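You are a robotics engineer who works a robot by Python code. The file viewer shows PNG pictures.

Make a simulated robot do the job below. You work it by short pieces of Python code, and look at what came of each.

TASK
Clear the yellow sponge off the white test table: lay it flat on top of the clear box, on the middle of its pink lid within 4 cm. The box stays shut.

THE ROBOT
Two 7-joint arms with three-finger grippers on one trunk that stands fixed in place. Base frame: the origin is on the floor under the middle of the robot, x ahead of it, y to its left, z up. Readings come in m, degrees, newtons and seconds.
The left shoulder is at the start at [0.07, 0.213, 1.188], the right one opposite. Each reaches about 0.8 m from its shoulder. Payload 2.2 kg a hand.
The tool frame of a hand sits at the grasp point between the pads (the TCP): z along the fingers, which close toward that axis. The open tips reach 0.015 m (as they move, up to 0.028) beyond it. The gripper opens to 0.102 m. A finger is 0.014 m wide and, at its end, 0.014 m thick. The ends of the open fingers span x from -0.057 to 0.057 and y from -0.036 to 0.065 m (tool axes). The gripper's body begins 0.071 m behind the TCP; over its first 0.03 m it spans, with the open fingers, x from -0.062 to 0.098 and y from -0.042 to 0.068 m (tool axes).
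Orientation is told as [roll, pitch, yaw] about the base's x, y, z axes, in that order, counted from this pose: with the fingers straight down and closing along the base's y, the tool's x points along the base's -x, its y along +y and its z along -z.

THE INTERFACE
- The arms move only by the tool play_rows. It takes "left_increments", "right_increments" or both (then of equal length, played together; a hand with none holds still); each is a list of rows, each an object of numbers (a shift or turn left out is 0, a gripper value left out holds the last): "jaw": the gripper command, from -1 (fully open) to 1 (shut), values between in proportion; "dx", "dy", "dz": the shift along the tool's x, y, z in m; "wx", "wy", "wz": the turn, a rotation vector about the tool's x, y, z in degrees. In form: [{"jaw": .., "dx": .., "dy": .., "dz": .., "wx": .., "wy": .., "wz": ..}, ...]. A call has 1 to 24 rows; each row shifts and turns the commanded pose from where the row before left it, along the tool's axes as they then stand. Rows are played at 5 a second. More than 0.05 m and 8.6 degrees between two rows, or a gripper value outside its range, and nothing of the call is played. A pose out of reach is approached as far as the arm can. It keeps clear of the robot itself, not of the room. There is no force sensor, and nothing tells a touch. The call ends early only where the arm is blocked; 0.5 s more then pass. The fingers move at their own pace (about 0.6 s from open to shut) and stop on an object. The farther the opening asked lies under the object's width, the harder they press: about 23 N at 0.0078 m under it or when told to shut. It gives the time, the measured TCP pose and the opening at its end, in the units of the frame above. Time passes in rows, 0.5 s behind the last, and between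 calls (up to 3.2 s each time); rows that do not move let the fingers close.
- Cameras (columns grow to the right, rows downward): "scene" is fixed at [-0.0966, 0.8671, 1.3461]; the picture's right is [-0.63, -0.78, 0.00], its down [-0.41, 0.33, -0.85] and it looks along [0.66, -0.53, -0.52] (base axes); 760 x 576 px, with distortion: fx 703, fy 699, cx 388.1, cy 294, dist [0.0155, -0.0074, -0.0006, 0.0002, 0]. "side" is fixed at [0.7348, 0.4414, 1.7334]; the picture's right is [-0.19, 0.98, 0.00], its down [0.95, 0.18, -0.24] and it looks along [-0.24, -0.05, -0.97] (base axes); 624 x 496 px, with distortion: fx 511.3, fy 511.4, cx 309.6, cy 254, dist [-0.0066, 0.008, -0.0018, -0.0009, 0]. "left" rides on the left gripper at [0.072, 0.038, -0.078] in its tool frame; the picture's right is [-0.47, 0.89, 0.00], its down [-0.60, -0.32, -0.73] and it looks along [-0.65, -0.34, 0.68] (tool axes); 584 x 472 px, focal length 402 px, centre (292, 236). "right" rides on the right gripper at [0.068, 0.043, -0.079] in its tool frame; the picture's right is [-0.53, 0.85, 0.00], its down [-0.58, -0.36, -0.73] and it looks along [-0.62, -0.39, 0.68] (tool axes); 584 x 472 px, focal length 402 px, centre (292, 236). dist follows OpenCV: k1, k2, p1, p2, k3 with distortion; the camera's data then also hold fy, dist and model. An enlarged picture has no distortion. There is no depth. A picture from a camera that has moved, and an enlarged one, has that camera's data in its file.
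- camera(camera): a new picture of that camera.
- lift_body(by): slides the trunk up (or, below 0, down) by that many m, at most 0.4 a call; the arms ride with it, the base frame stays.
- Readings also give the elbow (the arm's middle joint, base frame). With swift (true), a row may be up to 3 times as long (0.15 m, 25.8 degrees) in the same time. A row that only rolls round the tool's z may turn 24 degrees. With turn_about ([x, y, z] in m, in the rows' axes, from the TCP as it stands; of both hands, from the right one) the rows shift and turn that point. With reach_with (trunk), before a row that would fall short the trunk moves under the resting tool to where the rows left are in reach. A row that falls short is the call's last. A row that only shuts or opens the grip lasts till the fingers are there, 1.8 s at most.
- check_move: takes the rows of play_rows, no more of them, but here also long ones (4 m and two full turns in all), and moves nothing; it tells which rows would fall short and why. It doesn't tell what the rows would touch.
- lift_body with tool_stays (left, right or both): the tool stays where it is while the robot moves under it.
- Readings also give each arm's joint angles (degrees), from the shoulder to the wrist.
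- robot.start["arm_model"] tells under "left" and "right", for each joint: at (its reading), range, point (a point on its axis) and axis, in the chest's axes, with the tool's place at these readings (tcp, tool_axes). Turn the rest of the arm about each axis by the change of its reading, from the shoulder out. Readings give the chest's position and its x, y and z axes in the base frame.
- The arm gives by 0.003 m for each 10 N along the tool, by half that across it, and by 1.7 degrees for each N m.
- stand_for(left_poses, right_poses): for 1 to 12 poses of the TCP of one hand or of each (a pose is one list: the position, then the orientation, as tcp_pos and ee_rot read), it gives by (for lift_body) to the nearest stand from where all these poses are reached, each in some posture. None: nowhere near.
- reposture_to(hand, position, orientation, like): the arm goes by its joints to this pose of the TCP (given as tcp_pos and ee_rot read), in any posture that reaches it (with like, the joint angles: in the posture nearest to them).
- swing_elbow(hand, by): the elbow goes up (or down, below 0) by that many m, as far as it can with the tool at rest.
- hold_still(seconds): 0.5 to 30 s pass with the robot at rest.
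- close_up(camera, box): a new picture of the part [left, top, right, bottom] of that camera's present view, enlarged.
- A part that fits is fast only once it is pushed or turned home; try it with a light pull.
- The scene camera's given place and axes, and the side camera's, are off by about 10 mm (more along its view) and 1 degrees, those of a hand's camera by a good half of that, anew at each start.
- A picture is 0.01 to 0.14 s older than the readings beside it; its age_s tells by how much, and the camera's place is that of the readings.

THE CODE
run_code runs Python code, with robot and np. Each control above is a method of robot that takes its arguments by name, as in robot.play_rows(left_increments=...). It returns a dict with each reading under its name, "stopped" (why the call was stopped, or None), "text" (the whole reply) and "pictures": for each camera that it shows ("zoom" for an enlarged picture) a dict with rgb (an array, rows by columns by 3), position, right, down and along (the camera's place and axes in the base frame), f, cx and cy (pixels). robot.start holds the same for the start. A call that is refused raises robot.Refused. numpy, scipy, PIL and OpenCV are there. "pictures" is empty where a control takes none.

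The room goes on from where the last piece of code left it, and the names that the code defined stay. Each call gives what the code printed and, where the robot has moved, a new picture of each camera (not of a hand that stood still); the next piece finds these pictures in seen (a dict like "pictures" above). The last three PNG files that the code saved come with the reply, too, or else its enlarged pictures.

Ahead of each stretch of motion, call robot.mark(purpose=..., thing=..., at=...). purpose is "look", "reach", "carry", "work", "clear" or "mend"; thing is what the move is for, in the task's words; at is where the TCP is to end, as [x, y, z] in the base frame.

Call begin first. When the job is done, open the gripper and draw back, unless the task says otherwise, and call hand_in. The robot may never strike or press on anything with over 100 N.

Request:
begin()

```text
The code runs in /workdir/runs/start0.
time: 0.0
left_tcp_pos: [0.3389, 0.3539, 1.1177]
left_ee_rot: [0.0, 0.1, 0.1]
left_finger_gap: 0.1002
left_joint angles: [1.6, 112.9, 14.6, 121.0, 117.9, -91.3, 34.0]
left_elbow: [0.0944, 0.4885, 1.311]
right_tcp_pos: [0.4113, 0.0387, 1.1225]
right_ee_rot: [0.0, 0.0, 0.0]
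right_finger_gap: 0.0996
right_joint angles: [109.2, 8.9, -84.8, 90.5, -70.8, 97.6, -96.2]
right_elbow: [0.3556, -0.2314, 1.2878]
trunk travel left (down, up): [-0.725, 0.215]
chest position: [-0.0003, 0.0002, 1.1876]
chest axes: [[1.0, 0.0004, 0.0], [-0.0004, 1.0, 0.0], [0.0, 0.0, 1.0]]
at 0 s; pictures: scene, right, left, side
```

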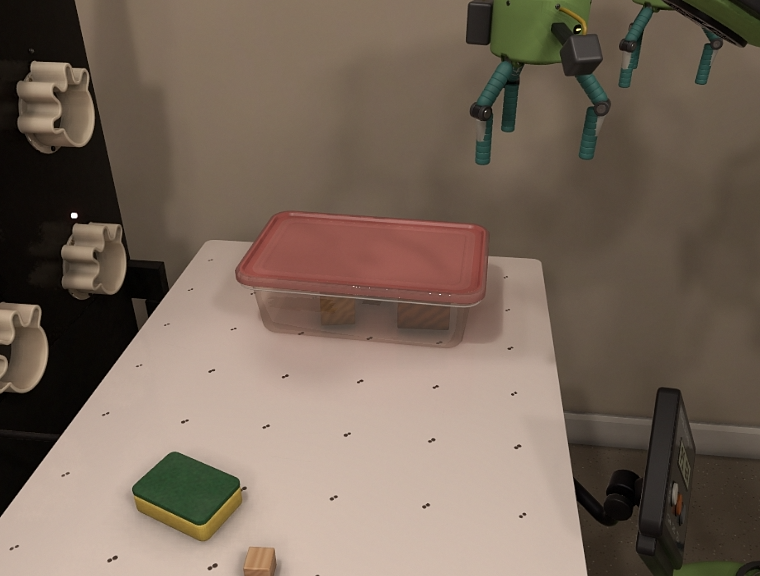

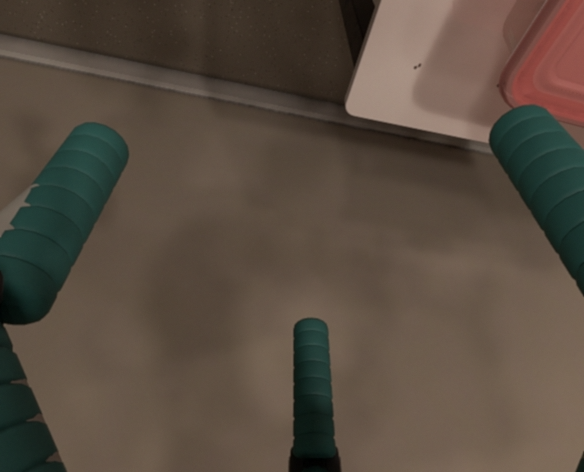

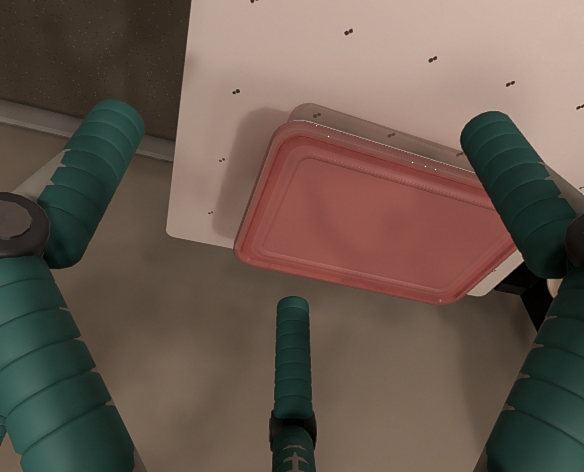

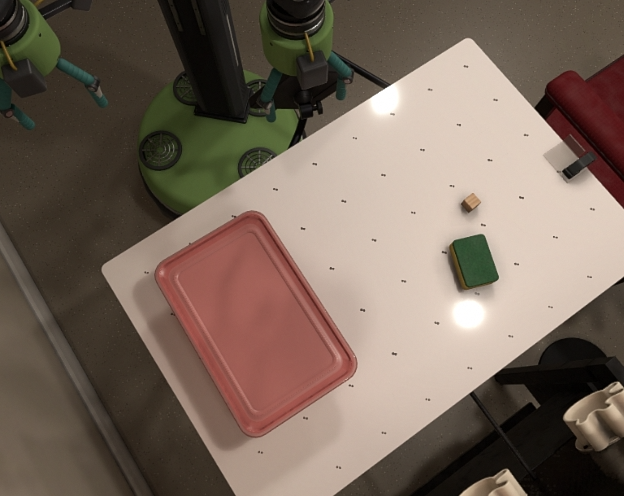

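```python
import pickle
from PIL import Image
print(robot.start.keys())
for k,p in robot.start['pictures'].items():
    print(k,{a:b for a,b in p.items() if a!='rgb'})
print(robot.start['arm_model'])
z1=robot.close_up(camera='scene',box=[110,430,290,576])
z2=robot.close_up(camera='side',box=[420,180,530,310])
for z in (z1,z2):
    print({a:b for a,b in z['pictures']['zoom'].items() if a!='rgb'}, z['pictures']['zoom']['rgb'].shape)
```

```text
dict_keys(['stopped', 'text', 'time', 'left_tcp_pos', 'left_ee_rot', 'left_finger_gap', 'left_joint angles', 'left_elbow', 'right_tcp_pos', 'right_ee_rot', 'right_finger_gap', 'right_joint angles', 'right_elbow', 'trunk travel left (down, up)', 'chest position', 'chest axes', 'pictures', 'arm_model'])
scene {'position': array([-0.0966,  0.8671,  1.3461]), 'right': array([-0.6263, -0.7796,  0.    ]), 'down': array([-0.4079,  0.3276, -0.8522]), 'along': array([ 0.6644, -0.5337, -0.5232]), 'f': 703.0, 'cx': 388.1, 'cy': 294.0, 'fy': 699.0, 'dist': array([ 0.0155, -0.0074, -0.0006,  0.0002,  0.    ]), 'model': 'radial', 'age_s': 0.106}
right {'position': array([0.3451, 0.0824, 1.201 ]), 'right': array([ 5.347e-01,  8.450e-01, -4.000e-04]), 'down': array([ 0.5767, -0.3647,  0.731 ]), 'along': array([ 0.6175, -0.3911, -0.6824]), 'f': 402.1, 'cx': 292.0, 'cy': 236.0, 'age_s': 0.018}
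left {'position': array([0.2681, 0.3918, 1.1966]), 'right': array([ 4.641e-01,  8.858e-01, -1.000e-04]), 'down': array([ 0.6053, -0.3169,  0.7302]), 'along': array([ 0.6468, -0.3389, -0.6832]), 'f': 402.1, 'cx': 292.0, 'cy': 236.0, 'age_s': 0.035}
side {'position': array([0.7348, 0.4414, 1.7334]), 'right': array([-0.1896,  0.9819,  0.    ]), 'down': array([ 0.9523,  0.1839, -0.2434]), 'along': array([-0.2389, -0.0461, -0.9699]), 'f': 511.3, 'cx': 309.6, 'cy': 254.0, 'fy': 511.4, 'dist': array([-0.0066,  0.008 , -0.0018, -0.0009,  0.    ]), 'model': 'radial', 'age_s': 0.114}
{'left': {'at': [1.61, 112.9, 14.62, 121.0, 117.86, -91.26, 34.02], 'range': [[-66.0, 170.0], [-23.0, 147.0], [-147.0, 147.0], [2.0, 144.0], [-164.0, 164.0], [-115.0, 115.0], [-172.0, 172.0]], 'point': [[0.07, 0.1462, 0.0], [0.07, 0.2133, 0.0], [0.069, 0.2966, 0.0352], [0.0943, 0.4883, 0.1248], [0.1821, 0.4597, 0.1402], [0.3391, 0.354, 0.1444], [0.3391, 0.354, 0.0894]], 'axis': [[0.0, -1.0, 0.0], [0.9996, 0.0, 0.0281], [0.0109, -0.9212, -0.389], [0.2774, 0.3765, -0.8839], [-0.8291, 0.5587, -0.0223], [-0.5588, -0.8293, 0.0], [-0.0002, 0.0001, 1.0]], 'slides': [False, False, False, False, False, False, False], 'tcp': [0.3391, 0.354, -0.0691], 'tool_axes': [[-1.0, -0.0008, -0.0002], [-0.0008, 1.0, -0.0001], [0.0002, -0.0001, -1.0]]}, 'right': {'at': [109.21, 8.94, -84.84, 90.54, -70.78, 97.6, -96.24], 'range': [[-66.0, 170.0], [-23.0, 147.0], [-147.0, 147.0], [2.0, 144.0], [-164.0, 164.0], [-115.0, 115.0], [-172.0, 172.0]], 'point': [[0.07, -0.1462, 0.0], [0.07, -0.2133, 0.0], [0.1544, -0.2273, 0.0294], [0.3547, -0.2319, 0.1019], [0.3911, -0.1483, 0.1231], [0.4115, 0.0382, 0.1482], [0.4115, 0.0383, 0.0932]], 'axis': [[0.0, -1.0, 0.0], [0.329, 0.0, -0.9443], [0.9329, -0.1553, 0.325], [-0.3408, -0.0888, 0.9359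], [0.1078, 0.9853, 0.1327], [-0.9941, 0.1087, 0.0001], [0.0, 0.0004, -1.0]], 'slides': [False, False, False, False, False, False, False], 'tcp': [0.4115, 0.0383, -0.0653], 'tool_axes': [[-1.0, 0.0, 0.0], [0.0, 1.0, 0.0004], [0.0, 0.0004, -1.0]]}}
{'position': array([-0.0966,  0.8671,  1.3461]), 'right': array([-0.6263, -0.7796,  0.    ]), 'down': array([-0.4079,  0.3276, -0.8522]), 'along': array([ 0.6644, -0.5337, -0.5232]), 'f': 2757.3, 'cx': 1116.1, 'cy': -535.8, 'age_s': 0.106} (575, 760, 3)
{'position': array([0.7348, 0.4414, 1.7334]), 'right': array([-0.1896,  0.9819,  0.    ]), 'down': array([ 0.9523,  0.1839, -0.2434]), 'along': array([-0.2389, -0.0461, -0.9699]), 'f': 1950.6, 'cx': -320.3, 'cy': 281.9, 'age_s': 0.114} (497, 624, 3)
at 0 s; pictures: 002_zoom.png, 003_zoom.png
```

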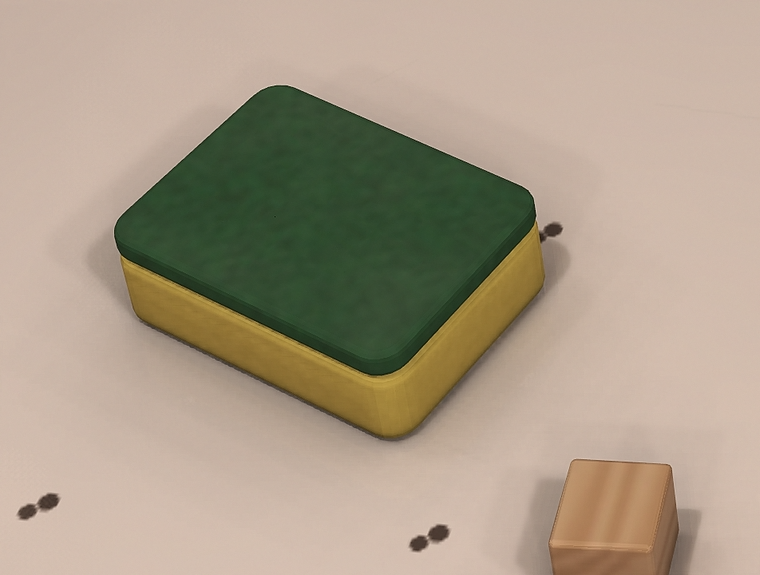

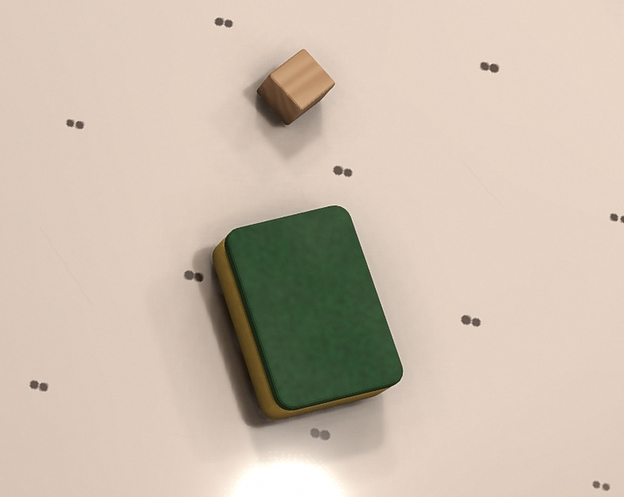

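```python
import cv2
Z={'ss':z1['pictures']['zoom'],'ds':z2['pictures']['zoom']}
Z['sb']=robot.close_up(camera='scene',box=[220,180,510,370])['pictures']['zoom']
Z['db']=robot.close_up(camera='side',box=[130,195,390,450])['pictures']['zoom']
Z['lb']=robot.close_up(camera='left',box=[200,70,560,330])['pictures']['zoom']
for k,p in Z.items():
    print(k,p['f'],p['cx'],p['cy'],p['rgb'].shape)
```

```text
ss 2757.3 1116.1 -535.8 (575, 760, 3)
ds 1950.6 -320.3 281.9 (497, 624, 3)
sb 1843.6 440.4 337.3 (575, 760, 3)
db 993.6 408.3 114.4 (497, 624, 3)
lb 652.3 149.2 294.4 (472, 584, 3)
at 0 s; pictures: 004_zoom.png, 005_zoom.png, 006_zoom.png
```

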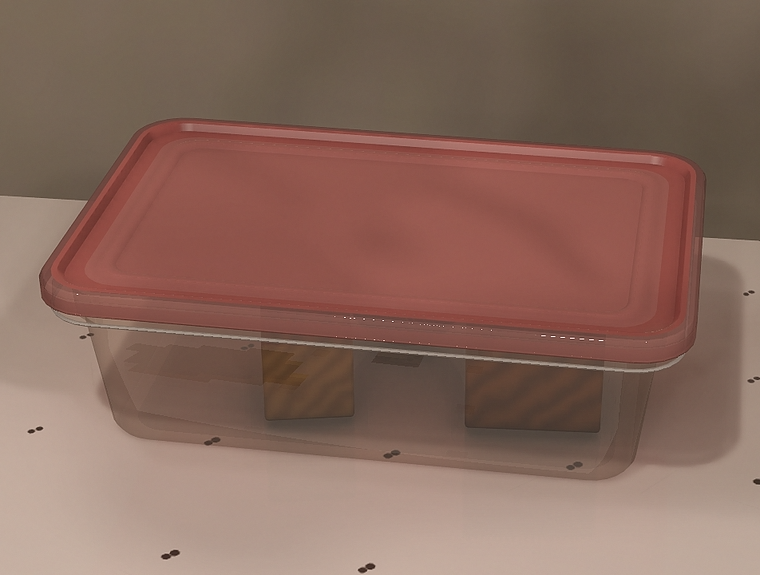

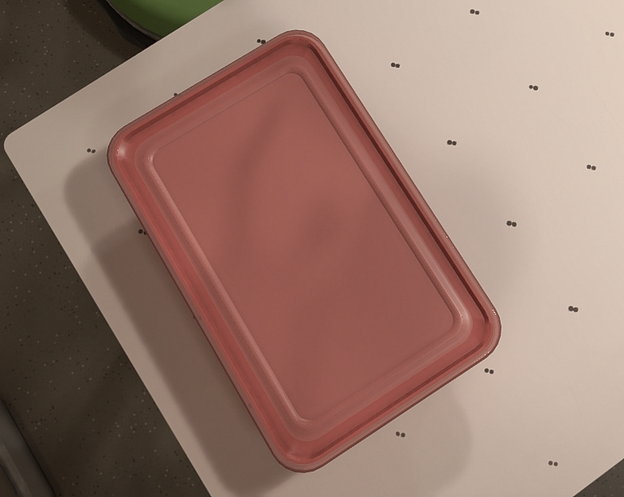

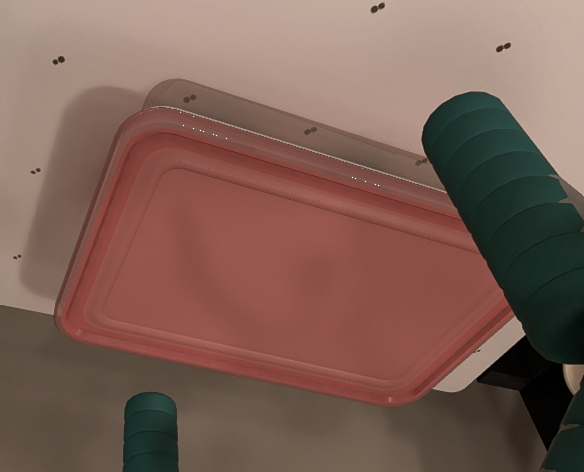

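```python
P=robot.start['pictures']
def ray(p,u,v):
    if 'dist' in p and p.get('dist') is not None:
        K=np.array([[p['f'],0,p['cx']],[0,p.get('fy',p['f']),p['cy']],[0,0,1.]])
        x,y=cv2.undistortPoints(np.array([[[u,v]]],float),K,np.array(p['dist']))[0,0]
    else:
        x=(u-p['cx'])/p['f'];y=(v-p['cy'])/p['f']
    d=p['along']+x*p['right']+y*p['down']
    return np.array(p['position']),d/np.linalg.norm(d)
def tri(*obs):
    A=np.zeros((3,3));b=np.zeros(3);rs=[ray(*o) for o in obs]
    for o,d in rs:
        M=np.eye(3)-np.outer(d,d);A+=M;b+=M@o
    X=np.linalg.solve(A,b)
    return X.round(4),[round(float(np.linalg.norm(np.cross(X-o,d))),4) for o,d in rs]
def onz(p,u,v,z):
    o,d=ray(p,u,v);return (o+d*(z-o[2])/d[2])
def proj(p,X):
    r=np.array(X)-p['position'];x=r@p['right']/(r@p['along']);y=r@p['down']/(r@p['along'])
    if p.get('dist') is not None:
        k1,k2,p1,p2,k3=p['dist'];r2=x*x+y*y;s=1+k1*r2+k2*r2*r2
        x,y=x*s+2*p1*x*y+p2*(r2+2*x*x),y*s+p1*(r2+2*y*y)+2*p2*x*y
    return np.array([p['cx']+p['f']*x,p['cy']+p.get('fy',p['f'])*y])
print('table corner',tri((P['scene'],541,260),(P['side'],102,268),(P['left'],167,236)))
print(tri((P['scene'],541,260),(P['side'],102,268)),tri((P['left'],167,236),(P['side'],102,268)),tri((P['left'],167,236),(P['right'],346,111)))
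for n,a,b in [('A',(275,80),(280,413)),('B',(542,196),(226,232)),('C',(388,368),(346,202)),('D',(108,232),(407,381))]:
    print(n,tri((Z['ss'],*a),(Z['ds'],*b)))
print('dot',tri((Z['ss'],548,233),(Z['ds'],194,276)))
print('dot',tri((Z['ss'],429,538),(Z['ds'],343,172)))
print('dot',tri((Z['ss'],38,506),(Z['ds'],471,321)))
print('cube',tri((Z['ss'],612,504),(Z['ds'],303,80)))
print('lid inner corners')
print(tri((Z['sb'],632,312),(Z['db'],297,68),(Z['lb'],162,166)))
print(tri((Z['sb'],645,180),(Z['db'],152,155),(Z['lb'],101,321)))
print(tri((Z['sb'],183,148),(Z['db'],302,425),(Z['lb'],396,383)))
print(tri((Z['sb'],108,266),(Z['db'],461,328)))
```

```text
table corner (array([ 0.5917, -0.0119,  0.748 ]), [0.0148, 0.0106, 0.0057])
(array([ 0.5896, -0.0149,  0.7442]), [0.0124, 0.0124]) (array([ 0.5966, -0.0048,  0.7506]), [0.0038, 0.0038]) (array([0.5876, 0.0035, 0.7651]), [0.0017, 0.0017])
A (array([0.5085, 0.6955, 0.7837]), [0.0046, 0.0046])
B (array([0.421 , 0.6579, 0.7838]), [0.0049, 0.0049])
C (array([0.3939, 0.7163, 0.7831]), [0.0044, 0.0044])
D (array([0.4812, 0.7549, 0.7852]), [0.0046, 0.0046])
dot (array([0.437 , 0.6516, 0.7517]), [0.0053, 0.0053])
dot (array([0.3663, 0.723 , 0.7504]), [0.0039, 0.0039])
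dot (array([0.4353, 0.7962, 0.7528]), [0.0033, 0.0033])
cube (array([0.3288, 0.6898, 0.7743]), [0.0044, 0.0044])
lid inner corners
(array([0.4885, 0.2832, 0.8547]), [0.0108, 0.009, 0.0021])
(array([0.5943, 0.1733, 0.8569]), [0.0122, 0.0083, 0.0046])
(array([0.797 , 0.3601, 0.8565]), [0.0081, 0.0049, 0.0045])
(array([0.6931, 0.4727, 0.8606]), [0.0086, 0.0086])
at 0 s; pictures: none, as the robot has not moved
```

```python
Z['sf']=robot.close_up(camera='scene',box=[450,0,740,190])['pictures']['zoom']
Z['df']=robot.close_up(camera='side',box=[230,20,380,140])['pictures']['zoom']
Z['df2']=robot.close_up(camera='side',box=[0,30,150,150])['pictures']['zoom']
from scipy.spatial.transform import Rotation as Rot
R0=np.diag([-1.,1,-1])
def Rof(rpy): return Rot.from_euler('xyz',rpy,degrees=True).as_matrix()@R0
def rpyof(R): return Rot.from_matrix(R@R0.T).as_euler('xyz',degrees=True)
for h in ('left','right'):
    p=np.array(robot.start[h+'_tcp_pos']);R=Rof(robot.start[h+'_ee_rot'])
    for a in (90,210,330):
        X=p+R@np.array([0.057*np.cos(np.radians(a)),0.057*np.sin(np.radians(a)),0.015])
        print(h,a,X.round(4),[ (k,proj(Z[k],X).round(0)) for k in ('sf','df','df2')], proj(P[h],X).round(0))
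```

```text
left 90 [0.3388 0.4109 1.1027] [('sf', array([ 70., 445.])), ('df', array([466., 282.])), ('df2', array([1417.,  240.]))] [485. 112.]
left 210 [0.3883 0.3255 1.1026] [('sf', array([135., 360.])), ('df', array([185., 370.])), ('df2', array([1136.,  327.]))] [285. 297.]
left 330 [0.2896 0.3253 1.1028] [('sf', array([334., 430.])), ('df', array([244., 113.])), ('df2', array([1195.,   71.]))] [96. 98.]
right 90 [0.4113 0.0957 1.1075] [('sf', array([437., 237.])), ('df', array([-511.,  305.])), ('df2', array([441., 263.]))] [481.  94.]
right 210 [0.4607 0.0102 1.1075] [('sf', array([457., 189.])), ('df', array([-806.,  393.])), ('df2', array([146., 351.]))] [294. 297.]
right 330 [0.3619 0.0102 1.1075] [('sf', array([632., 229.])), ('df', array([-713.,  134.])), ('df2', array([239.,  92.]))] [ 88. 109.]
at 0 s; pictures: 007_zoom.png, 008_zoom.png, 009_zoom.png
```

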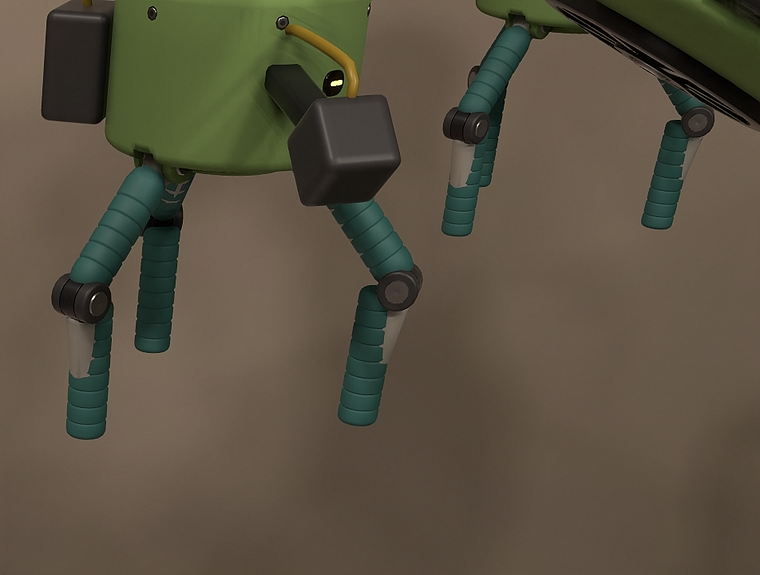

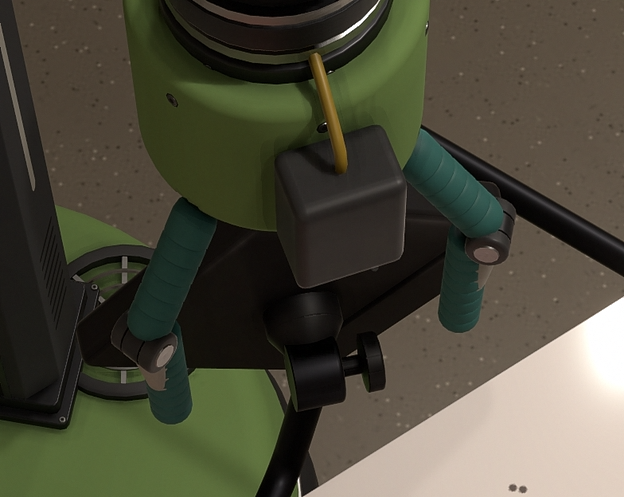

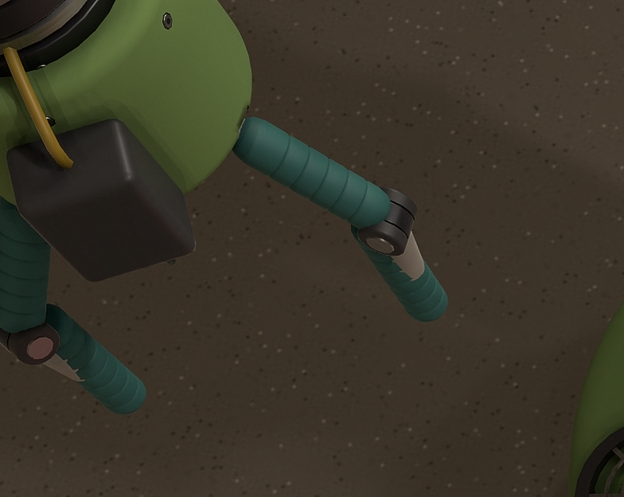

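```python
from scipy import ndimage as ndi
from scipy.optimize import least_squares
def dots(p,z=0.752,thr=25):
    g=p['rgb'].astype(float).mean(2)
    bg=ndi.median_filter(g,15)
    d=bg-g
    m=(d>thr)&(bg>105)
    m2=ndi.binary_dilation(m,iterations=2)
    L,n=ndi.label(m2);out=[]
    for i,s in enumerate(ndi.find_objects(L)):
        hh=s[0].stop-s[0].start;ww=s[1].stop-s[1].start
        if hh>22 or ww>28: continue
        if s[0].start<2 or s[1].start<2 or s[0].stop>g.shape[0]-2 or s[1].stop>g.shape[1]-2: continue
        w=np.clip(d[s]-6,0,None)*(L[s]==i+1)
        if (m[s]&(L[s]==i+1)).sum()<3: continue
        yy,xx=np.mgrid[s]
        u,v=(w*xx).sum()/w.sum()+0.5,(w*yy).sum()/w.sum()+0.5
        out.append((u,v,*onz(p,u,v,z)[:2]))
    return np.array(out)
D={k:dots(P[k]) for k in P}
for k in D: print(k);print(D[k].round(3))
```

```text
scene
[[6.83530e+01 7.43580e+01 2.39300e+00 2.12000e-01]
 [8.36190e+01 7.58970e+01 2.34300e+00 1.80000e-01]
 [5.55350e+01 9.01070e+01 2.22500e+00 3.04000e-01]
 [5.24750e+01 1.03052e+02 2.09000e+00 3.53000e-01]
 [5.55890e+01 1.23485e+02 1.89200e+00 4.05000e-01]
 [1.05326e+02 2.32564e+02 1.16400e+00 5.37000e-01]
 [7.26050e+01 2.44003e+02 1.15400e+00 6.00000e-01]
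 [9.51390e+01 2.52473e+02 1.09600e+00 5.79000e-01]
 [2.10694e+02 2.60163e+02 9.41000e-01 4.32000e-01]
 [5.06047e+02 2.77212e+02 5.76000e-01 7.30000e-02]
 [9.48260e+01 2.80745e+02 9.96000e-01 6.15000e-01]
 [1.90783e+02 2.89657e+02 8.70000e-01 5.03000e-01]
 [2.53096e+02 2.93498e+02 7.96000e-01 4.30000e-01]
 [5.07765e+02 3.10119e+02 5.04000e-01 1.46000e-01]
 [3.37330e+01 3.15568e+02 9.48000e-01 7.25000e-01]
 [1.53260e+01 3.18609e+02 9.57000e-01 7.49000e-01]
 [1.66747e+02 3.24609e+02 7.97000e-01 5.76000e-01]
 [2.67286e+02 3.28198e+02 6.94000e-01 4.64000e-01]
 [2.33678e+02 3.29032e+02 7.24000e-01 5.04000e-01]
 [3.01004e+02 3.33539e+02 6.51000e-01 4.32000e-01]
 [3.69455e+02 3.38491e+02 5.77000e-01 3.61000e-01]
 [5.10192e+02 3.48380e+02 4.31000e-01 2.19000e-01]
 [1.38926e+02 3.65755e+02 7.25000e-01 6.49000e-01]
 [2.11604e+02 3.70939e+02 6.51000e-01 5.76000e-01]
 [2.85339e+02 3.76365e+02 5.78000e-01 5.04000e-01]
 [3.60253e+02 3.81431e+02 5.05000e-01 4.31000e-01]
 [4.35807e+02 3.86956e+02 4.33000e-01 3.60000e-01]
 [5.13943e+02 3.93768e+02 3.59000e-01 2.90000e-01]
 [1.05880e+02 4.14058e+02 6.54000e-01 7.20000e-01]
 [1.84591e+02 4.21497e+02 5.79000e-01 6.49000e-01]
 [2.66212e+02 4.26620e+02 5.07000e-01 5.75000e-01]
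 [3.47083e+02 4.34683e+02 4.33000e-01 5.06000e-01]
 [4.31910e+02 4.40465e+02 3.61000e-01 4.32000e-01]
 [5.17760e+02 4.46807e+02 2.89000e-01 3.60000e-01]
 [1.72743e+02 4.53318e+02 5.36000e-01 6.84000e-01]
 [6.56240e+01 4.74400e+02 5.80000e-01 7.93000e-01]
 [2.37101e+02 4.79325e+02 4.51000e-01 6.45000e-01]
 [1.34140e+02 4.89695e+02 5.09000e-01 7.41000e-01]
 [2.44105e+02 4.88671e+02 4.34000e-01 6.46000e-01]
 [3.33590e+02 4.97997e+02 3.61000e-01 5.76000e-01]
 [2.40106e+02 5.02053e+02 4.20000e-01 6.59000e-01]
 [1.39106e+02 5.08378e+02 4.80000e-01 7.47000e-01]
 [4.26101e+02 5.05916e+02 2.89000e-01 5.05000e-01]
 [5.22694e+02 5.15413e+02 2.15000e-01 4.33000e-01]
 [2.03004e+02 5.38512e+02 4.00000e-01 7.12000e-01]
 [1.41970e+01 5.47642e+02 5.10000e-01 8.65000e-01]
 [2.51416e+02 5.47676e+02 3.59000e-01 6.79000e-01]
 [1.12734e+02 5.58975e+02 4.34000e-01 7.93000e-01]
 [2.12830e+02 5.66773e+02 3.63000e-01 7.20000e-01]]
right
[[4.17191e+02 6.65810e+01 5.90000e-01 9.40000e-02]]
left
[[3.48663e+02 3.21030e+01 4.39000e-01 3.69000e-01]
 [4.32679e+02 5.94150e+01 5.09000e-01 4.41000e-01]
 [5.10334e+02 8.37940e+01 5.78000e-01 5.13000e-01]
 [2.36427e+02 9.17540e+01 4.40000e-01 2.28000e-01]
 [4.85075e+02 1.12894e+02 6.04000e-01 4.82000e-01]
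 [5.04529e+02 1.14810e+02 6.17000e-01 5.02000e-01]
 [2.22122e+02 1.60058e+02 5.13000e-01 1.57000e-01]
 [2.10551e+02 2.12860e+02 5.86000e-01 8.50000e-02]
 [4.93920e+02 2.70913e+02 9.37000e-01 4.48000e-01]]
side
[[4.65968e+02 6.65190e+01 1.50000e-02 6.50000e-01]
 [4.30028e+02 8.97070e+01 8.60000e-02 5.80000e-01]
 [4.95560e+02 9.99710e+01 8.40000e-02 7.22000e-01]
 [3.92573e+02 1.14213e+02 1.59000e-01 5.10000e-01]
 [4.59121e+02 1.24949e+02 1.57000e-01 6.52000e-01]
 [5.26067e+02 1.35132e+02 1.54000e-01 7.93000e-01]
 [3.55020e+02 1.38196e+02 2.29000e-01 4.41000e-01]
 [4.22507e+02 1.49947e+02 2.29000e-01 5.84000e-01]
 [5.45328e+02 1.55856e+02 1.94000e-01 8.37000e-01]
 [4.89795e+02 1.60226e+02 2.25000e-01 7.24000e-01]
 [3.14844e+02 1.64105e+02 3.03000e-01 3.69000e-01]
 [5.65740e+02 1.74922e+02 2.28000e-01 8.82000e-01]
 [3.83444e+02 1.75131e+02 3.00000e-01 5.12000e-01]
 [4.52029e+02 1.86057e+02 2.97000e-01 6.54000e-01]
 [2.75480e+02 1.89394e+02 3.73000e-01 3.01000e-01]
 [5.21416e+02 1.97701e+02 2.95000e-01 7.96000e-01]
 [3.43773e+02 2.01291e+02 3.72000e-01 4.42000e-01]
 [5.92462e+02 2.09242e+02 2.93000e-01 9.40000e-01]
 [2.58394e+02 2.13570e+02 4.30000e-01 2.77000e-01]
 [4.13294e+02 2.12753e+02 3.69000e-01 5.84000e-01]
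 [2.33757e+02 2.16427e+02 4.45000e-01 2.30000e-01]
 [4.83276e+02 2.25061e+02 3.68000e-01 7.26000e-01]
 [3.02952e+02 2.28717e+02 4.44000e-01 3.72000e-01]
 [4.82823e+02 2.36490e+02 3.92000e-01 7.28000e-01]
 [5.55310e+02 2.37280e+02 3.67000e-01 8.71000e-01]
 [3.74205e+02 2.40183e+02 4.41000e-01 5.16000e-01]
 [4.49521e+02 2.46743e+02 4.26000e-01 6.65000e-01]
 [1.89924e+02 2.43670e+02 5.17000e-01 1.57000e-01]
 [5.16451e+02 2.64128e+02 4.36000e-01 7.99000e-01]
 [3.31806e+02 2.68594e+02 5.14000e-01 4.43000e-01]
 [1.46518e+02 2.72653e+02 5.91000e-01 8.80000e-02]
 [4.96553e+02 2.78604e+02 4.73000e-01 7.64000e-01]
 [5.89556e+02 2.76973e+02 4.35000e-01 9.43000e-01]
 [4.03728e+02 2.81215e+02 5.12000e-01 5.86000e-01]
 [4.59761e+02 2.89594e+02 5.08000e-01 6.96000e-01]
 [4.77303e+02 2.93782e+02 5.10000e-01 7.30000e-01]
 [5.50484e+02 3.07101e+02 5.09000e-01 8.72000e-01]
 [3.62726e+02 3.10155e+02 5.83000e-01 5.16000e-01]
 [4.36984e+02 3.23135e+02 5.81000e-01 6.60000e-01]
 [5.10639e+02 3.36307e+02 5.79000e-01 8.02000e-01]
 [3.94352e+02 3.53906e+02 6.54000e-01 5.89000e-01]
 [4.69768e+02 3.68153e+02 6.53000e-01 7.32000e-01]
 [3.37326e+02 3.79252e+02 7.20000e-01 4.91000e-01]
 [3.51161e+02 3.85780e+02 7.27000e-01 5.19000e-01]
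 [3.22002e+02 3.89403e+02 7.43000e-01 4.67000e-01]
 [3.11050e+02 3.96699e+02 7.60000e-01 4.49000e-01]
 [4.28018e+02 3.99605e+02 7.24000e-01 6.63000e-01]
 [6.07334e+02 4.05578e+02 6.73000e-01 9.90000e-01]
 [2.91039e+02 4.09845e+02 7.90000e-01 4.17000e-01]
 [3.05555e+02 4.18193e+02 7.99000e-01 4.46000e-01]
 [5.74354e+02 4.22038e+02 7.13000e-01 9.32000e-01]
 [3.83951e+02 4.32973e+02 7.98000e-01 5.92000e-01]
 [2.60411e+02 4.52339e+02 8.73000e-01 3.78000e-01]
 [3.38597e+02 4.67450e+02 8.71000e-01 5.21000e-01]
 [5.03464e+02 4.72798e+02 8.25000e-01 8.13000e-01]
 [5.02501e+02 4.83832e+02 8.43000e-01 8.13000e-01]]
at 0 s; pictures: none, as the robot has not moved
```

```python
def gridpt(g,i,j):
    c,s=np.cos(g[2]),np.sin(g[2]);return np.array([g[0]+g[3]*(c*i-s*j),g[1]+g[3]*(s*i+c*j),g[4]])
org={'scene':(0.505,0.431),'side':(0.514,0.443),'left':(0.509,0.441),'right':(0.515,0.44)}
ang={'scene':44.8,'side':45.5,'left':45.3,'right':45}
obs=[]
for k in D:
    a=np.radians(ang[k]);c,s=np.cos(a),np.sin(a)
    for u,v,x,y in D[k]:
        dx,dy=x-org[k][0],y-org[k][1]
        i,j=(c*dx+s*dy)/0.1012,(-s*dx+c*dy)/0.1012
        if abs(i-round(i))<0.1 and abs(j-round(j))<0.1 and x<0.9: obs.append((k,round(i),round(j),u,v))
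print(len(obs),{k:sum(o[0]==k for o in obs) for k in D})
def tip(h,a):
    p=np.array(robot.start[h+'_tcp_pos']);R=Rof(robot.start[h+'_ee_rot'])
    return p+R@np.array([0.0572*np.cos(np.radians(a)),0.0572*np.sin(np.radians(a)),0.015])
tips=[('scene',Z['sf'],tip('left',90),86,431),('scene',Z['sf'],tip('left',210),152,345),('scene',Z['sf'],tip('left',330),357,418),
('scene',Z['sf'],tip('right',90),457,231),('scene',Z['sf'],tip('right',330),657,223),
('side',Z['df'],tip('left',90),458,317),('side',Z['df'],tip('left',210),172,407),('side',Z['df2'],tip('right',90),428,304),('side',Z['df2'],tip('right',210),127,396),
('left',P['left'],tip('left',90),490,133),('left',P['left'],tip('left',330),117,121),('left',P['left'],tip('left',210),293,305),
('right',P['right'],tip('right',90),519,127),('right',P['right'],tip('right',330),101,144),('right',P['right'],tip('right',210),311,326)]
cams=['scene','side','left','right']
def corr(p,c):
    # c: shift and rotation in camera axes
    q=dict(p);B=np.array([p['right'],p['down'],p['along']]).T
    U,_,Vt=np.linalg.svd(B);B=U@Vt
    q['position']=np.array(p['position'])+B@c[:3]
    B2=B@Rot.from_rotvec(c[3:]).as_matrix()
    q['right'],q['down'],q['along']=B2.T;return q
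def res(x):
    g=x[:5];C={k:x[5+6*n:11+6*n] for n,k in enumerate(cams)}
    Q={k:corr(P[k],C[k]) for k in cams};r=[]
    for k,i,j,u,v in obs: r+=list((proj(Q[k],gridpt(g,i,j))-[u,v])/0.6)
    for k,p,X,u,v in tips: r+=list((proj(corr(p,C[k]),X)-[u,v])/4)
    for k in cams:
        s=1 if k in('scene','side') else 0.55
        r+=list(C[k][:3]/(0.01*s))+list(C[k][3:]/np.radians(1*s))
    return np.array(r)
x0=np.r_[0.51,0.44,np.radians(45),0.1016,0.752,np.zeros(24)]
sol=least_squares(res,x0,loss='soft_l1',x_scale=0.01)
g=sol.x[:5];C={k:sol.x[5+6*n:11+6*n] for n,k in enumerate(cams)}
print(g,np.degrees(g[2]));
for k in cams: print(k,C[k][:3].round(4),np.degrees(C[k][3:]).round(2))
r=res(sol.x);print(np.abs(r[:2*len(obs)]).mean()*0.6,(r[2*len(obs):2*len(obs)+2*len(tips)]*4).round(1))
ZC={k:corr(p,C[{'s':'scene','d':'side','l':'left'}[k[0]]]) for k,p in Z.items()}
for n,a,b in [('A',(275,80),(280,413)),('B',(542,196),(226,232)),('C',(388,368),(346,202)),('D',(108,232),(407,381))]:
    print(n,tri((ZC['ss'],*a),(ZC['ds'],*b)))
print('cube',tri((ZC['ss'],612,504),(ZC['ds'],303,80)))
print(tri((ZC['sb'],632,312),(ZC['db'],297,68),(ZC['lb'],162,166)))
print(tri((ZC['sb'],645,180),(ZC['db'],152,155),(ZC['lb'],101,321)))
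print(tri((ZC['sb'],183,148),(ZC['db'],302,425),(ZC['lb'],396,383)))
print(tri((ZC['sb'],108,266),(ZC['db'],461,328)))
```

```text
76 {'scene': 29, 'right': 0, 'left': 6, 'side': 41}
[0.49722842 0.44191935 0.79365226 0.09999773 0.75646338] 45.47292497570428
scene [-0.0034  0.0063  0.0067] [ 0.09 -0.08 -0.63]
side [ 0.0012 -0.0049  0.0087] [0.71 0.03 0.35]
left [-0.0032 -0.0027 -0.0077] [ 0.35 -0.17  0.15]
right [-0.0059 -0.0097  0.0055] [ 0.15 -0.14  0.11]
0.33979853781846486 [ 2.1 -1.1  1.   2.  -1.6 -0.7  0.5 -1.4 -2.4  0.3  0.7 -0.4  3.  -0.3
 -2.4 -1.  -0.3 -2.1 -4.8 -0.8  5.8 -0.1  0.9 -1.2 -0.3  0.8  0.2 -0.6
 -0.7 -1.3]
A (array([0.4953, 0.6961, 0.7861]), [0.0003, 0.0003])
B (array([0.409 , 0.6591, 0.7883]), [0.0002, 0.0002])
C (array([0.382 , 0.7165, 0.7878]), [0.0, 0.0])
D (array([0.4681, 0.7547, 0.7876]), [0.0004, 0.0004])
cube (array([0.3179, 0.6905, 0.7808]), [0.0001, 0.0001])
(array([0.4776, 0.288 , 0.8593]), [0.0009, 0.0024, 0.0017])
(array([0.5819, 0.1795, 0.8616]), [0.002, 0.0014, 0.0024])
(array([0.7835, 0.3631, 0.8574]), [0.002, 0.003, 0.001])
(array([0.6796, 0.4763, 0.8605]), [0.001, 0.001])
at 0 s; pictures: none, as the robot has not moved
```

```python
def rrect(cx,cy,a,L,W,r,z,n=12):
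    pts=[]
    for k,(sx,sy) in enumerate([(1,1),(-1,1),(-1,-1),(1,-1)]):
        for t in np.linspace(0,np.pi/2,n)+k*np.pi/2:
            pts.append([sx*(L/2-r)+r*np.cos(t),sy*(W/2-r)+r*np.sin(t)])
    pts=np.array(pts);c,s=np.cos(a),np.sin(a)
    return np.c_[cx+c*pts[:,0]-s*pts[:,1],cy+s*pts[:,0]+c*pts[:,1],np.full(len(pts),z)]
def green_contour(p):
    im=cv2.GaussianBlur(p['rgb'],(3,3),0).astype(float)
    m=((im[...,1]>im[...,0]*1.08)&(im[...,1]>im[...,2]*1.12)).astype(np.uint8)
    cs,_=cv2.findContours(m,cv2.RETR_EXTERNAL,cv2.CHAIN_APPROX_NONE)
    return max(cs,key=cv2.contourArea)[:,0,:].astype(float)+0.5
GC={k:green_contour(ZC[k])[::6] for k in('ss','ds')}
def sres(x):
    r=[]
    for k in GC:
        pts=np.r_[rrect(*x[:6],x[6]),rrect(*x[:6],x[6]-x[7])]
        uv=np.array([proj(ZC[k],X) for X in pts]).astype(np.float32)
        h=cv2.convexHull(uv)
        r+=[cv2.pointPolygonTest(h,(float(u),float(v)),True) for u,v in GC[k]]
    return np.array(r)
s=least_squares(sres,[0.4386,0.7066,np.radians(23.5),0.095,0.066,0.008,0.7875,0.005],diff_step=None,x_scale=0.001,loss='soft_l1',jac=lambda x:np.array([(sres(x+e*2e-4)-sres(x-e*2e-4))/4e-4 for e in np.eye(8)]).T)
sp=s.x;print(sp.round(4),np.degrees(sp[2]),np.abs(s.fun).mean())
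def overlay(p,curves,name):
    im=p['rgb'].copy()
    for c in curves:
        uv=np.array([proj(p,X) for X in c]);cv2.polylines(im,[np.round((uv-0.5)*16).astype(np.int32)],True,(0,255,255),1,cv2.LINE_AA,4)
    Image.fromarray(im).save(name)
overlay(ZC['ss'],[rrect(*sp[:7]),rrect(*sp[:6],g[4])],'o1.png')
lid=(0.6306,0.3267,np.radians(42.7))
overlay(ZC['db'],[rrect(*lid,0.28,0.155,0.01,0.859),rrect(*lid,0.336,0.212,0.025,0.865)],'o2.png')
overlay(ZC['sb'],[rrect(*lid,0.28,0.155,0.01,0.859),rrect(*lid,0.336,0.212,0.025,0.865)],'o3.png')

def rows_for(p0,Ra,poses,jaws=None):
    rows=[];p=np.array(p0,float);R=Ra
    for n,(q,Q) in enumerate(poses):
        d=R.T@(np.array(q)-p);w=Rot.from_matrix(R.T@Q).as_rotvec(degrees=True)
        row=dict(zip(('dx','dy','dz','wx','wy','wz'),map(float,np.r_[d,w])))
        if jaws is not None and jaws[n] is not None: row['jaw']=float(jaws[n])
        rows.append(row);p=np.array(q);R=Q
    return rows
yaw=np.degrees(sp[2])-90
ax=np.array([np.cos(sp[2]),np.sin(sp[2]),0])
p0=np.array(robot.start['left_tcp_pos']);Ra=Rof(robot.start['left_ee_rot']);Rg=Rof([0,0,yaw])
G=np.array([sp[0],sp[1],0.786])+0.008*ax
print(robot.check_move(left_increments=rows_for(p0,Ra,[(G+[0,0,0.06],Rg),(G,Rg),(G+[0,0,0.15],Rg),([0.638,0.33,0.94],Rg),([0.638,0.33,0.888],Rg),([0.62,0.33,1.0],Rg)]))['text'])
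```

```text
[0.4387 0.707  0.4224 0.0934 0.0636 0.0071 0.7877 0.0061] 24.199735861856794 0.5230291435978647
left hand would fall short: row 1, 2, 3, 4, 5, 6 (row 1: joint 1, 5 at its end (1 is at the shoulder); short by 0.094 m and 14.0 degrees; another posture of the arm reaches the last pose; with reach_with the robot looks for a place from which the rows are in reach)
at 0 s; pictures: scene, side, o1.png, o2.png, o3.png
```

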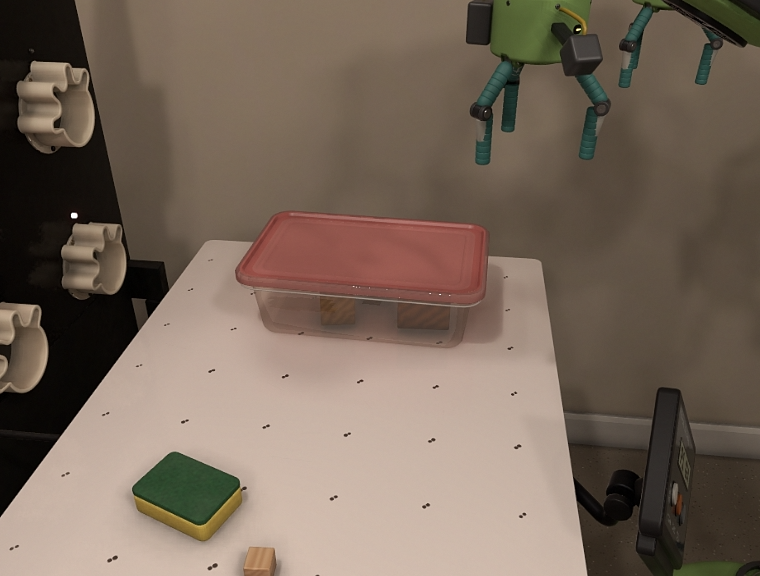

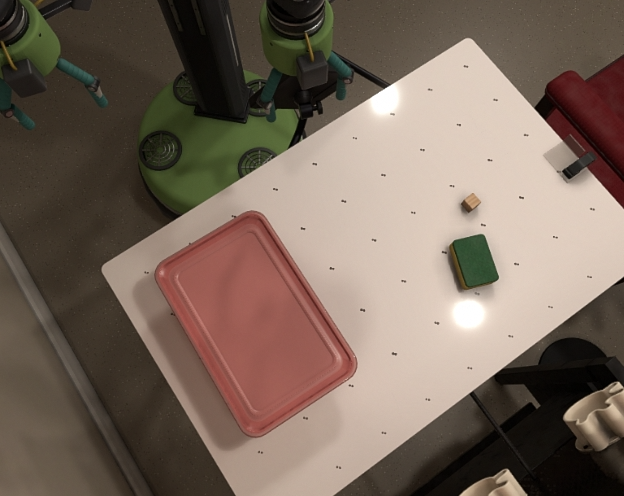

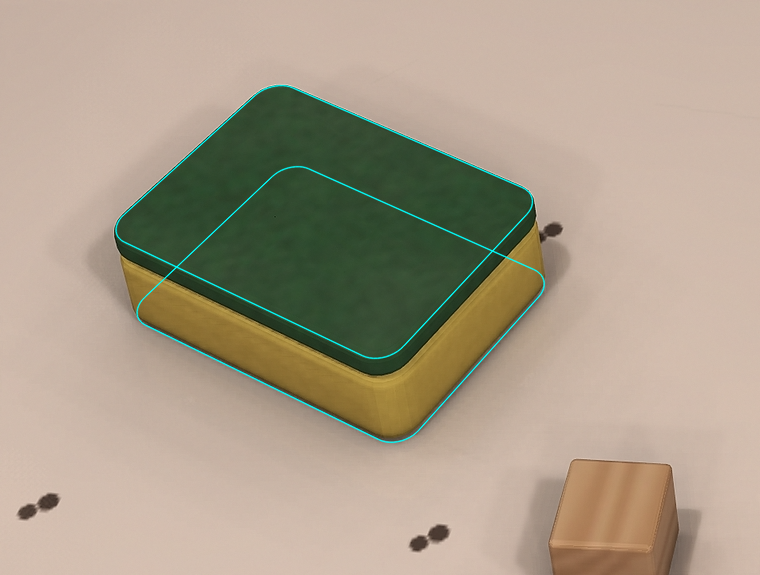

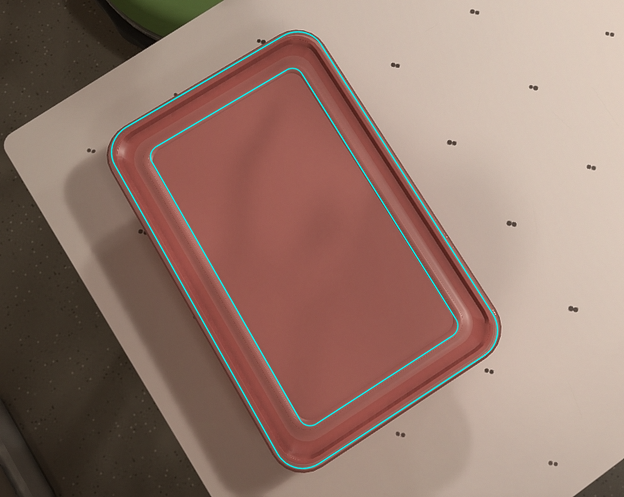

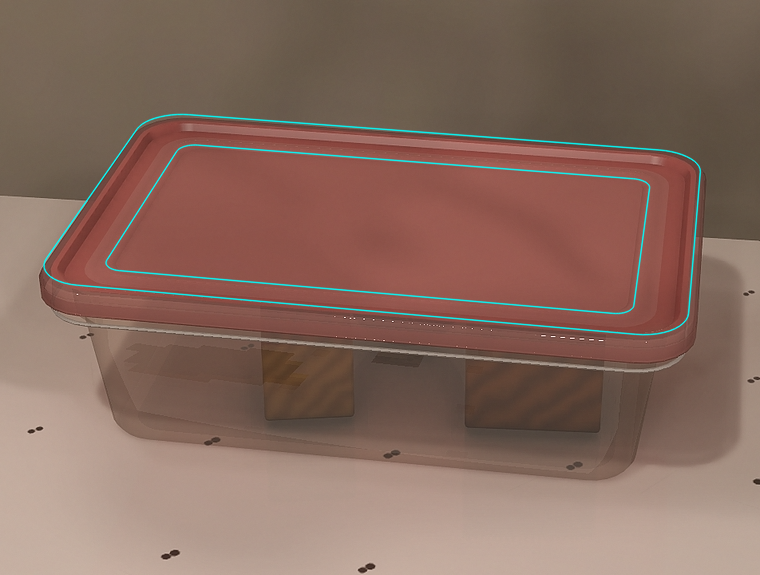

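```python
AM=robot.start['arm_model']['left']
at=np.array(AM['at']);rng=np.array(AM['range']);PT=np.array(AM['point']);AX=np.array(AM['axis']);AX/=np.linalg.norm(AX,axis=1)[:,None]
def fk(q,ch=1.1876):
    R=np.eye(3);t=np.zeros(3);pts=[];axs=[]
    for i in range(7):
        pts.append(R@PT[i]+t+[0,0,ch]);axs.append(R@AX[i])
        Ri=Rot.from_rotvec(AX[i]*np.radians(q[i]-at[i])).as_matrix()
        t=t+R@(PT[i]-Ri@PT[i]);R=R@Ri
    return R@np.array(AM['tcp'])+t+[0,0,ch],R@np.array(AM['tool_axes']).T,np.array(pts),np.array(axs)
def ik(p,R,q0,ch=1.1876,w=0.02):
    def f(q):
        a,b,_,_=fk(q,ch)
        return np.r_[(a-p)*1000,Rot.from_matrix(b@R.T).as_rotvec(degrees=True)*3,(q-q0)*w]
    s=least_squares(f,np.clip(q0,rng[:,0]+1,rng[:,1]-1),bounds=(rng[:,0],rng[:,1]))
    return s.x,np.linalg.norm(s.fun[:6])
from scipy.spatial.transform import Slerp
def lin(pa,Ra_,pb,Rb,n):
    sl=Slerp([0,1],Rot.from_matrix([Ra_,Rb]))
    return [(np.array(pa)+(np.array(pb)-pa)*t,sl(t).as_matrix()) for t in np.linspace(0,1,n+1)[1:]]
for dz in (0,-0.15,-0.25):
    q=at.copy();print('dz',dz)
    for n,(p,R) in enumerate(lin(p0,Ra,G+[0,0,0.06],Rg,10)):
        q,e=ik(p,R,q,1.1876+dz*(n+1)/10)
        if n%2: print(q.round(0),round(e,1),fk(q,1.1876+dz*(n+1)/10)[2][3].round(2))
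def pose(p,R): return [float(v) for v in np.r_[p,rpyof(R)]]
print(robot.stand_for(left_poses=[pose(G,Rg),pose([0.638,0.33,0.888],Rg)])['text'])
print(robot.check_move(left_increments=rows_for(p0,Ra,lin(p0,Ra,G+[0,0,0.06],Rg,14)))['text'])
```

```text
dz 0
[  4. 102.   5. 112. 104. -93.  10.] 0.0 [0.09 0.51 1.25]
[ -5.  99.   3.  98.  98. -87. -17.] 0.0 [0.1  0.51 1.23]
[-34. 106.  14.  78. 108. -72. -48.] 0.0 [0.14 0.5  1.24]
[-66. 124.   1.  46. 156. -60. -93.] 2.0 [0.24 0.46 1.23]
[ -66.  119.    0.   52.  153.  -40. -107.] 60.3 [0.22 0.48 1.22]
dz -0.15
[  3. 105.   9. 110. 108. -96.   9.] 0.0 [0.09 0.5  1.24]
[ -4. 103.   9.  96. 104. -93. -19.] 0.0 [0.1  0.51 1.2 ]
[-22. 108.  14.  76. 108. -86. -48.] 0.0 [0.13 0.5  1.18]
[-50. 116.  25.  46. 121. -82. -82.] 0.0 [0.2  0.48 1.14]
[ -66.  125.    0.   25.  160.  -72. -114.] 28.3 [0.24 0.46 1.08]
dz -0.25
[  2. 107.  11. 109. 111. -97.   8.] 0.0 [0.09 0.5  1.23]
[ -4. 107.  13.  93. 108. -97. -20.] 0.0 [0.11 0.5  1.18]
[-19. 112.  18.  72. 110. -93. -50.] 0.0 [0.14 0.49 1.14]
[-46. 121.  27.  37. 121. -93. -86.] 0.0 [0.21 0.47 1.08]
[ -65.  125.   37.   11.  122.  -90. -114.] 32.9 [0.25 0.45 1.  ]
by: None
left hand would fall short: row 12, 13, 14 (row 12: joint 1 at its end (1 is at the shoulder); short by 0.029 m and 4.0 degrees; no clear posture reaches the last pose from here; with reach_with the robot looks for a place from which the rows are in reach)
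at 0 s; pictures: scene, side
```

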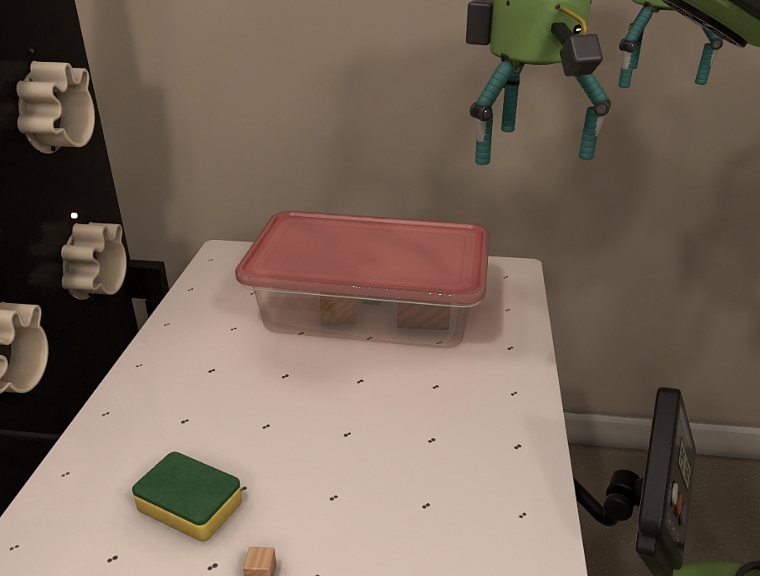

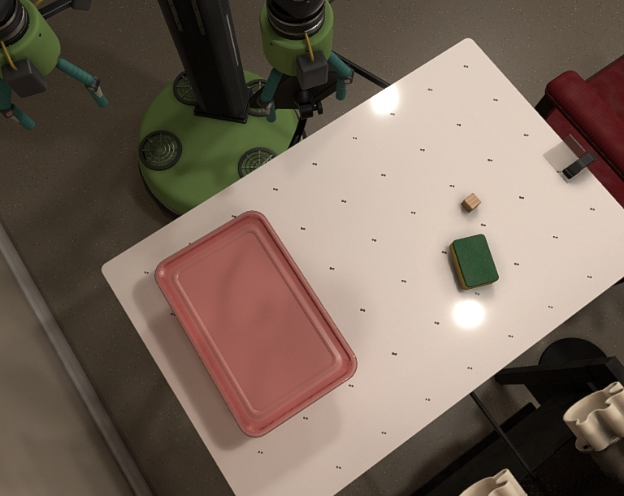

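```python
def Rtilt(az,th):
    a=np.radians(az);t=np.radians(th);e=np.array([np.cos(a),np.sin(a),0]);up=np.array([0,0,1.])
    y=np.cos(t)*e+np.sin(t)*up;z=np.sin(t)*e-np.cos(t)*up
    return np.c_[np.cross(y,z),y,z]
az=np.degrees(sp[2]);cen=np.array([sp[0],sp[1],g[4]])
def grasp(th):
    R=Rtilt(az,th);tipl=cen+0.008*ax+[0,0,0.008]
    return tipl-R@np.array([0,-0.022,0.023]),R
for th in (30,35,40,45):
    Gp,Rg=grasp(th)
    pre=Gp+[0,0,0.05]-0.02*ax
    Pl=Gp-cen+np.array([0.6306,0.3267,0.859])
    poses=lin(p0,Ra,pre,Rg,14)+lin(pre,Rg,Gp,Rg,2)+lin(Gp,Rg,Gp+[0,0,0.12],Rg,2)+lin(Gp+[0,0,0.12],Rg,Pl+[0,0,0.04],Rg,5)+[(Pl,Rg)]
    print(th,Gp.round(3),rpyof(Rg).round(1),np.linalg.norm(Gp-0.2135*Rg[:,2]-[0.07,0.2133,1.1876]).round(3),robot.check_move(left_increments=rows_for(p0,Ra,poses))['text'])
    q=at.copy()
    for n,(p,R) in enumerate(poses):
        q,e=ik(p,R,q)
        if n in(6,13,15,17,23): print('   ',q.round(0),round(e,1),fk(q)[2][3].round(2))
```

```text
30 [0.453 0.713 0.795] [ 30.    0.  -65.8] 0.577 every row is in reach
    [ 19. 105. -31. 107.  87. -65. -18.] 0.0 [0.07 0.51 1.26]
    [ 22.  77. -35.  53.  92. -42. -99.] 0.0 [0.12 0.5  1.12]
    [  36.   62.  -36.   28.   89.  -44. -116.] 0.0 [0.18 0.47 1.07]
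    [ 34.  79. -36.  53.  87. -53. -98.] 0.0 [0.13 0.51 1.14]
    [ 56.  39. -51.  75.  38. -78. -39.] 0.0 [0.29 0.39 1.06]
35 [0.45  0.712 0.796] [ 35.    0.  -65.8] 0.566 every row is in reach
    [ 20. 107. -34. 110.  85. -62. -15.] 0.0 [0.07 0.51 1.26]
    [ 17.  82. -41.  59. 100. -31. -97.] 0.0 [0.11 0.51 1.13]
    [  27.   67.  -40.   39.   98.  -34. -112.] 0.0 [0.15 0.48 1.08]
    [ 27.  84. -40.  60.  95. -42. -95.] 0.0 [0.11 0.51 1.15]
    [ 53.  41. -51.  81.  33. -76. -35.] 0.0 [0.27 0.39 1.05]
40 [0.448 0.711 0.796] [ 40.    0.  -65.8] 0.557 every row is in reach
    [ 21. 108. -37. 113.  82. -59. -12.] 0.0 [0.06 0.5  1.27]
    [ 14.  85. -45.  63. 106. -20. -97.] 0.0 [0.1  0.51 1.15]
    [  21.   70.  -42.   45.  106.  -25. -112.] 0.0 [0.13 0.49 1.08]
    [ 21.  89. -43.  65. 101. -30. -93.] 0.0 [0.1  0.51 1.17]
    [ 49.  42. -50.  85.  27. -74. -32.] 0.0 [0.26 0.4  1.05]
45 [0.445 0.71  0.796] [ 45.    0.  -65.8] 0.551 every row is in reach
    [ 22. 110. -39. 115.  78. -56.  -8.] 0.0 [0.06 0.5  1.28]
    [  5.  87. -43.  67. 111. -10. -99.] 0.1 [0.09 0.51 1.15]
    [  13.   71.  -37.   50.  111.  -17. -115.] 0.0 [0.12 0.49 1.08]
    [ 11.  93. -41.  69. 107. -18. -93.] 0.0 [0.09 0.52 1.19]
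    [ 45.  42. -47.  89.  19. -73. -30.] 0.0 [0.25 0.4  1.03]
at 0 s; pictures: scene, side
```

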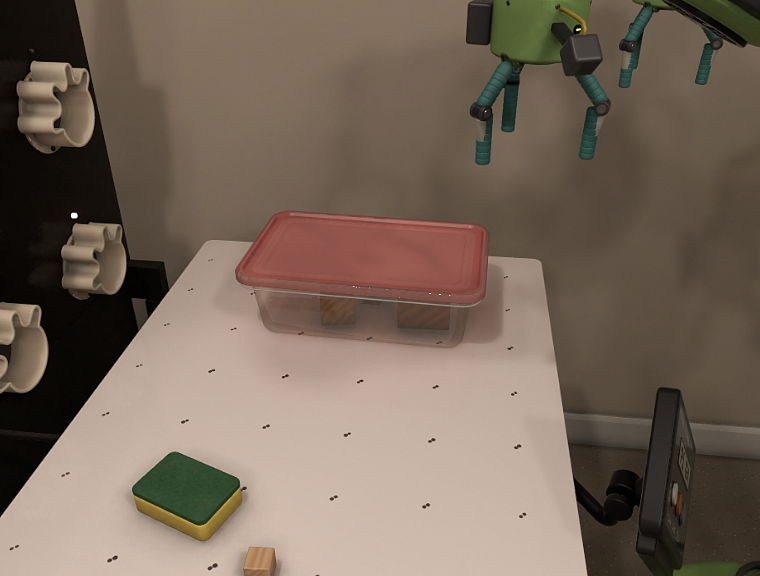

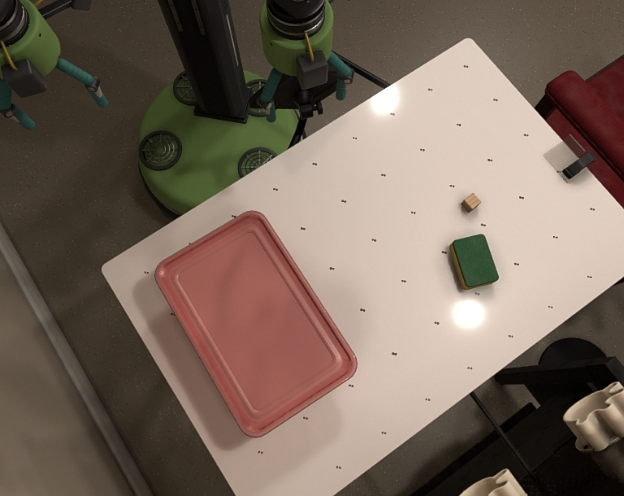

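```python
PC={k:corr(P[k],C[k]) for k in P}
print('joint',tri((PC['scene'],622,490),(ZC['df'],315,373)))
for z in (0.75,0.8,0.85,0.9,0.95,1.0):
    X=onz(PC['scene'],668,390,z);print(z,X.round(3),proj(ZC['df'],X).round(0))
z=robot.close_up(camera='scene',box=[540,360,760,576])
z=robot.close_up(camera='side',box=[200,20,420,200])
```

```text
joint (array([0.17  , 0.3286, 0.7581]), [0.0011, 0.0011])
0.75 [0.243 0.128 0.75 ] [-97. 444.]
0.8 [0.214 0.191 0.8  ] [ 22. 363.]
0.85 [0.186 0.254 0.85 ] [152. 275.]
0.9 [0.157 0.317 0.9  ] [294. 178.]
0.95 [0.128 0.38  0.95 ] [449.  72.]
1.0 [0.1   0.443 1.   ] [621. -45.]
at 0 s; pictures: 020_zoom.png, 021_zoom.png
```

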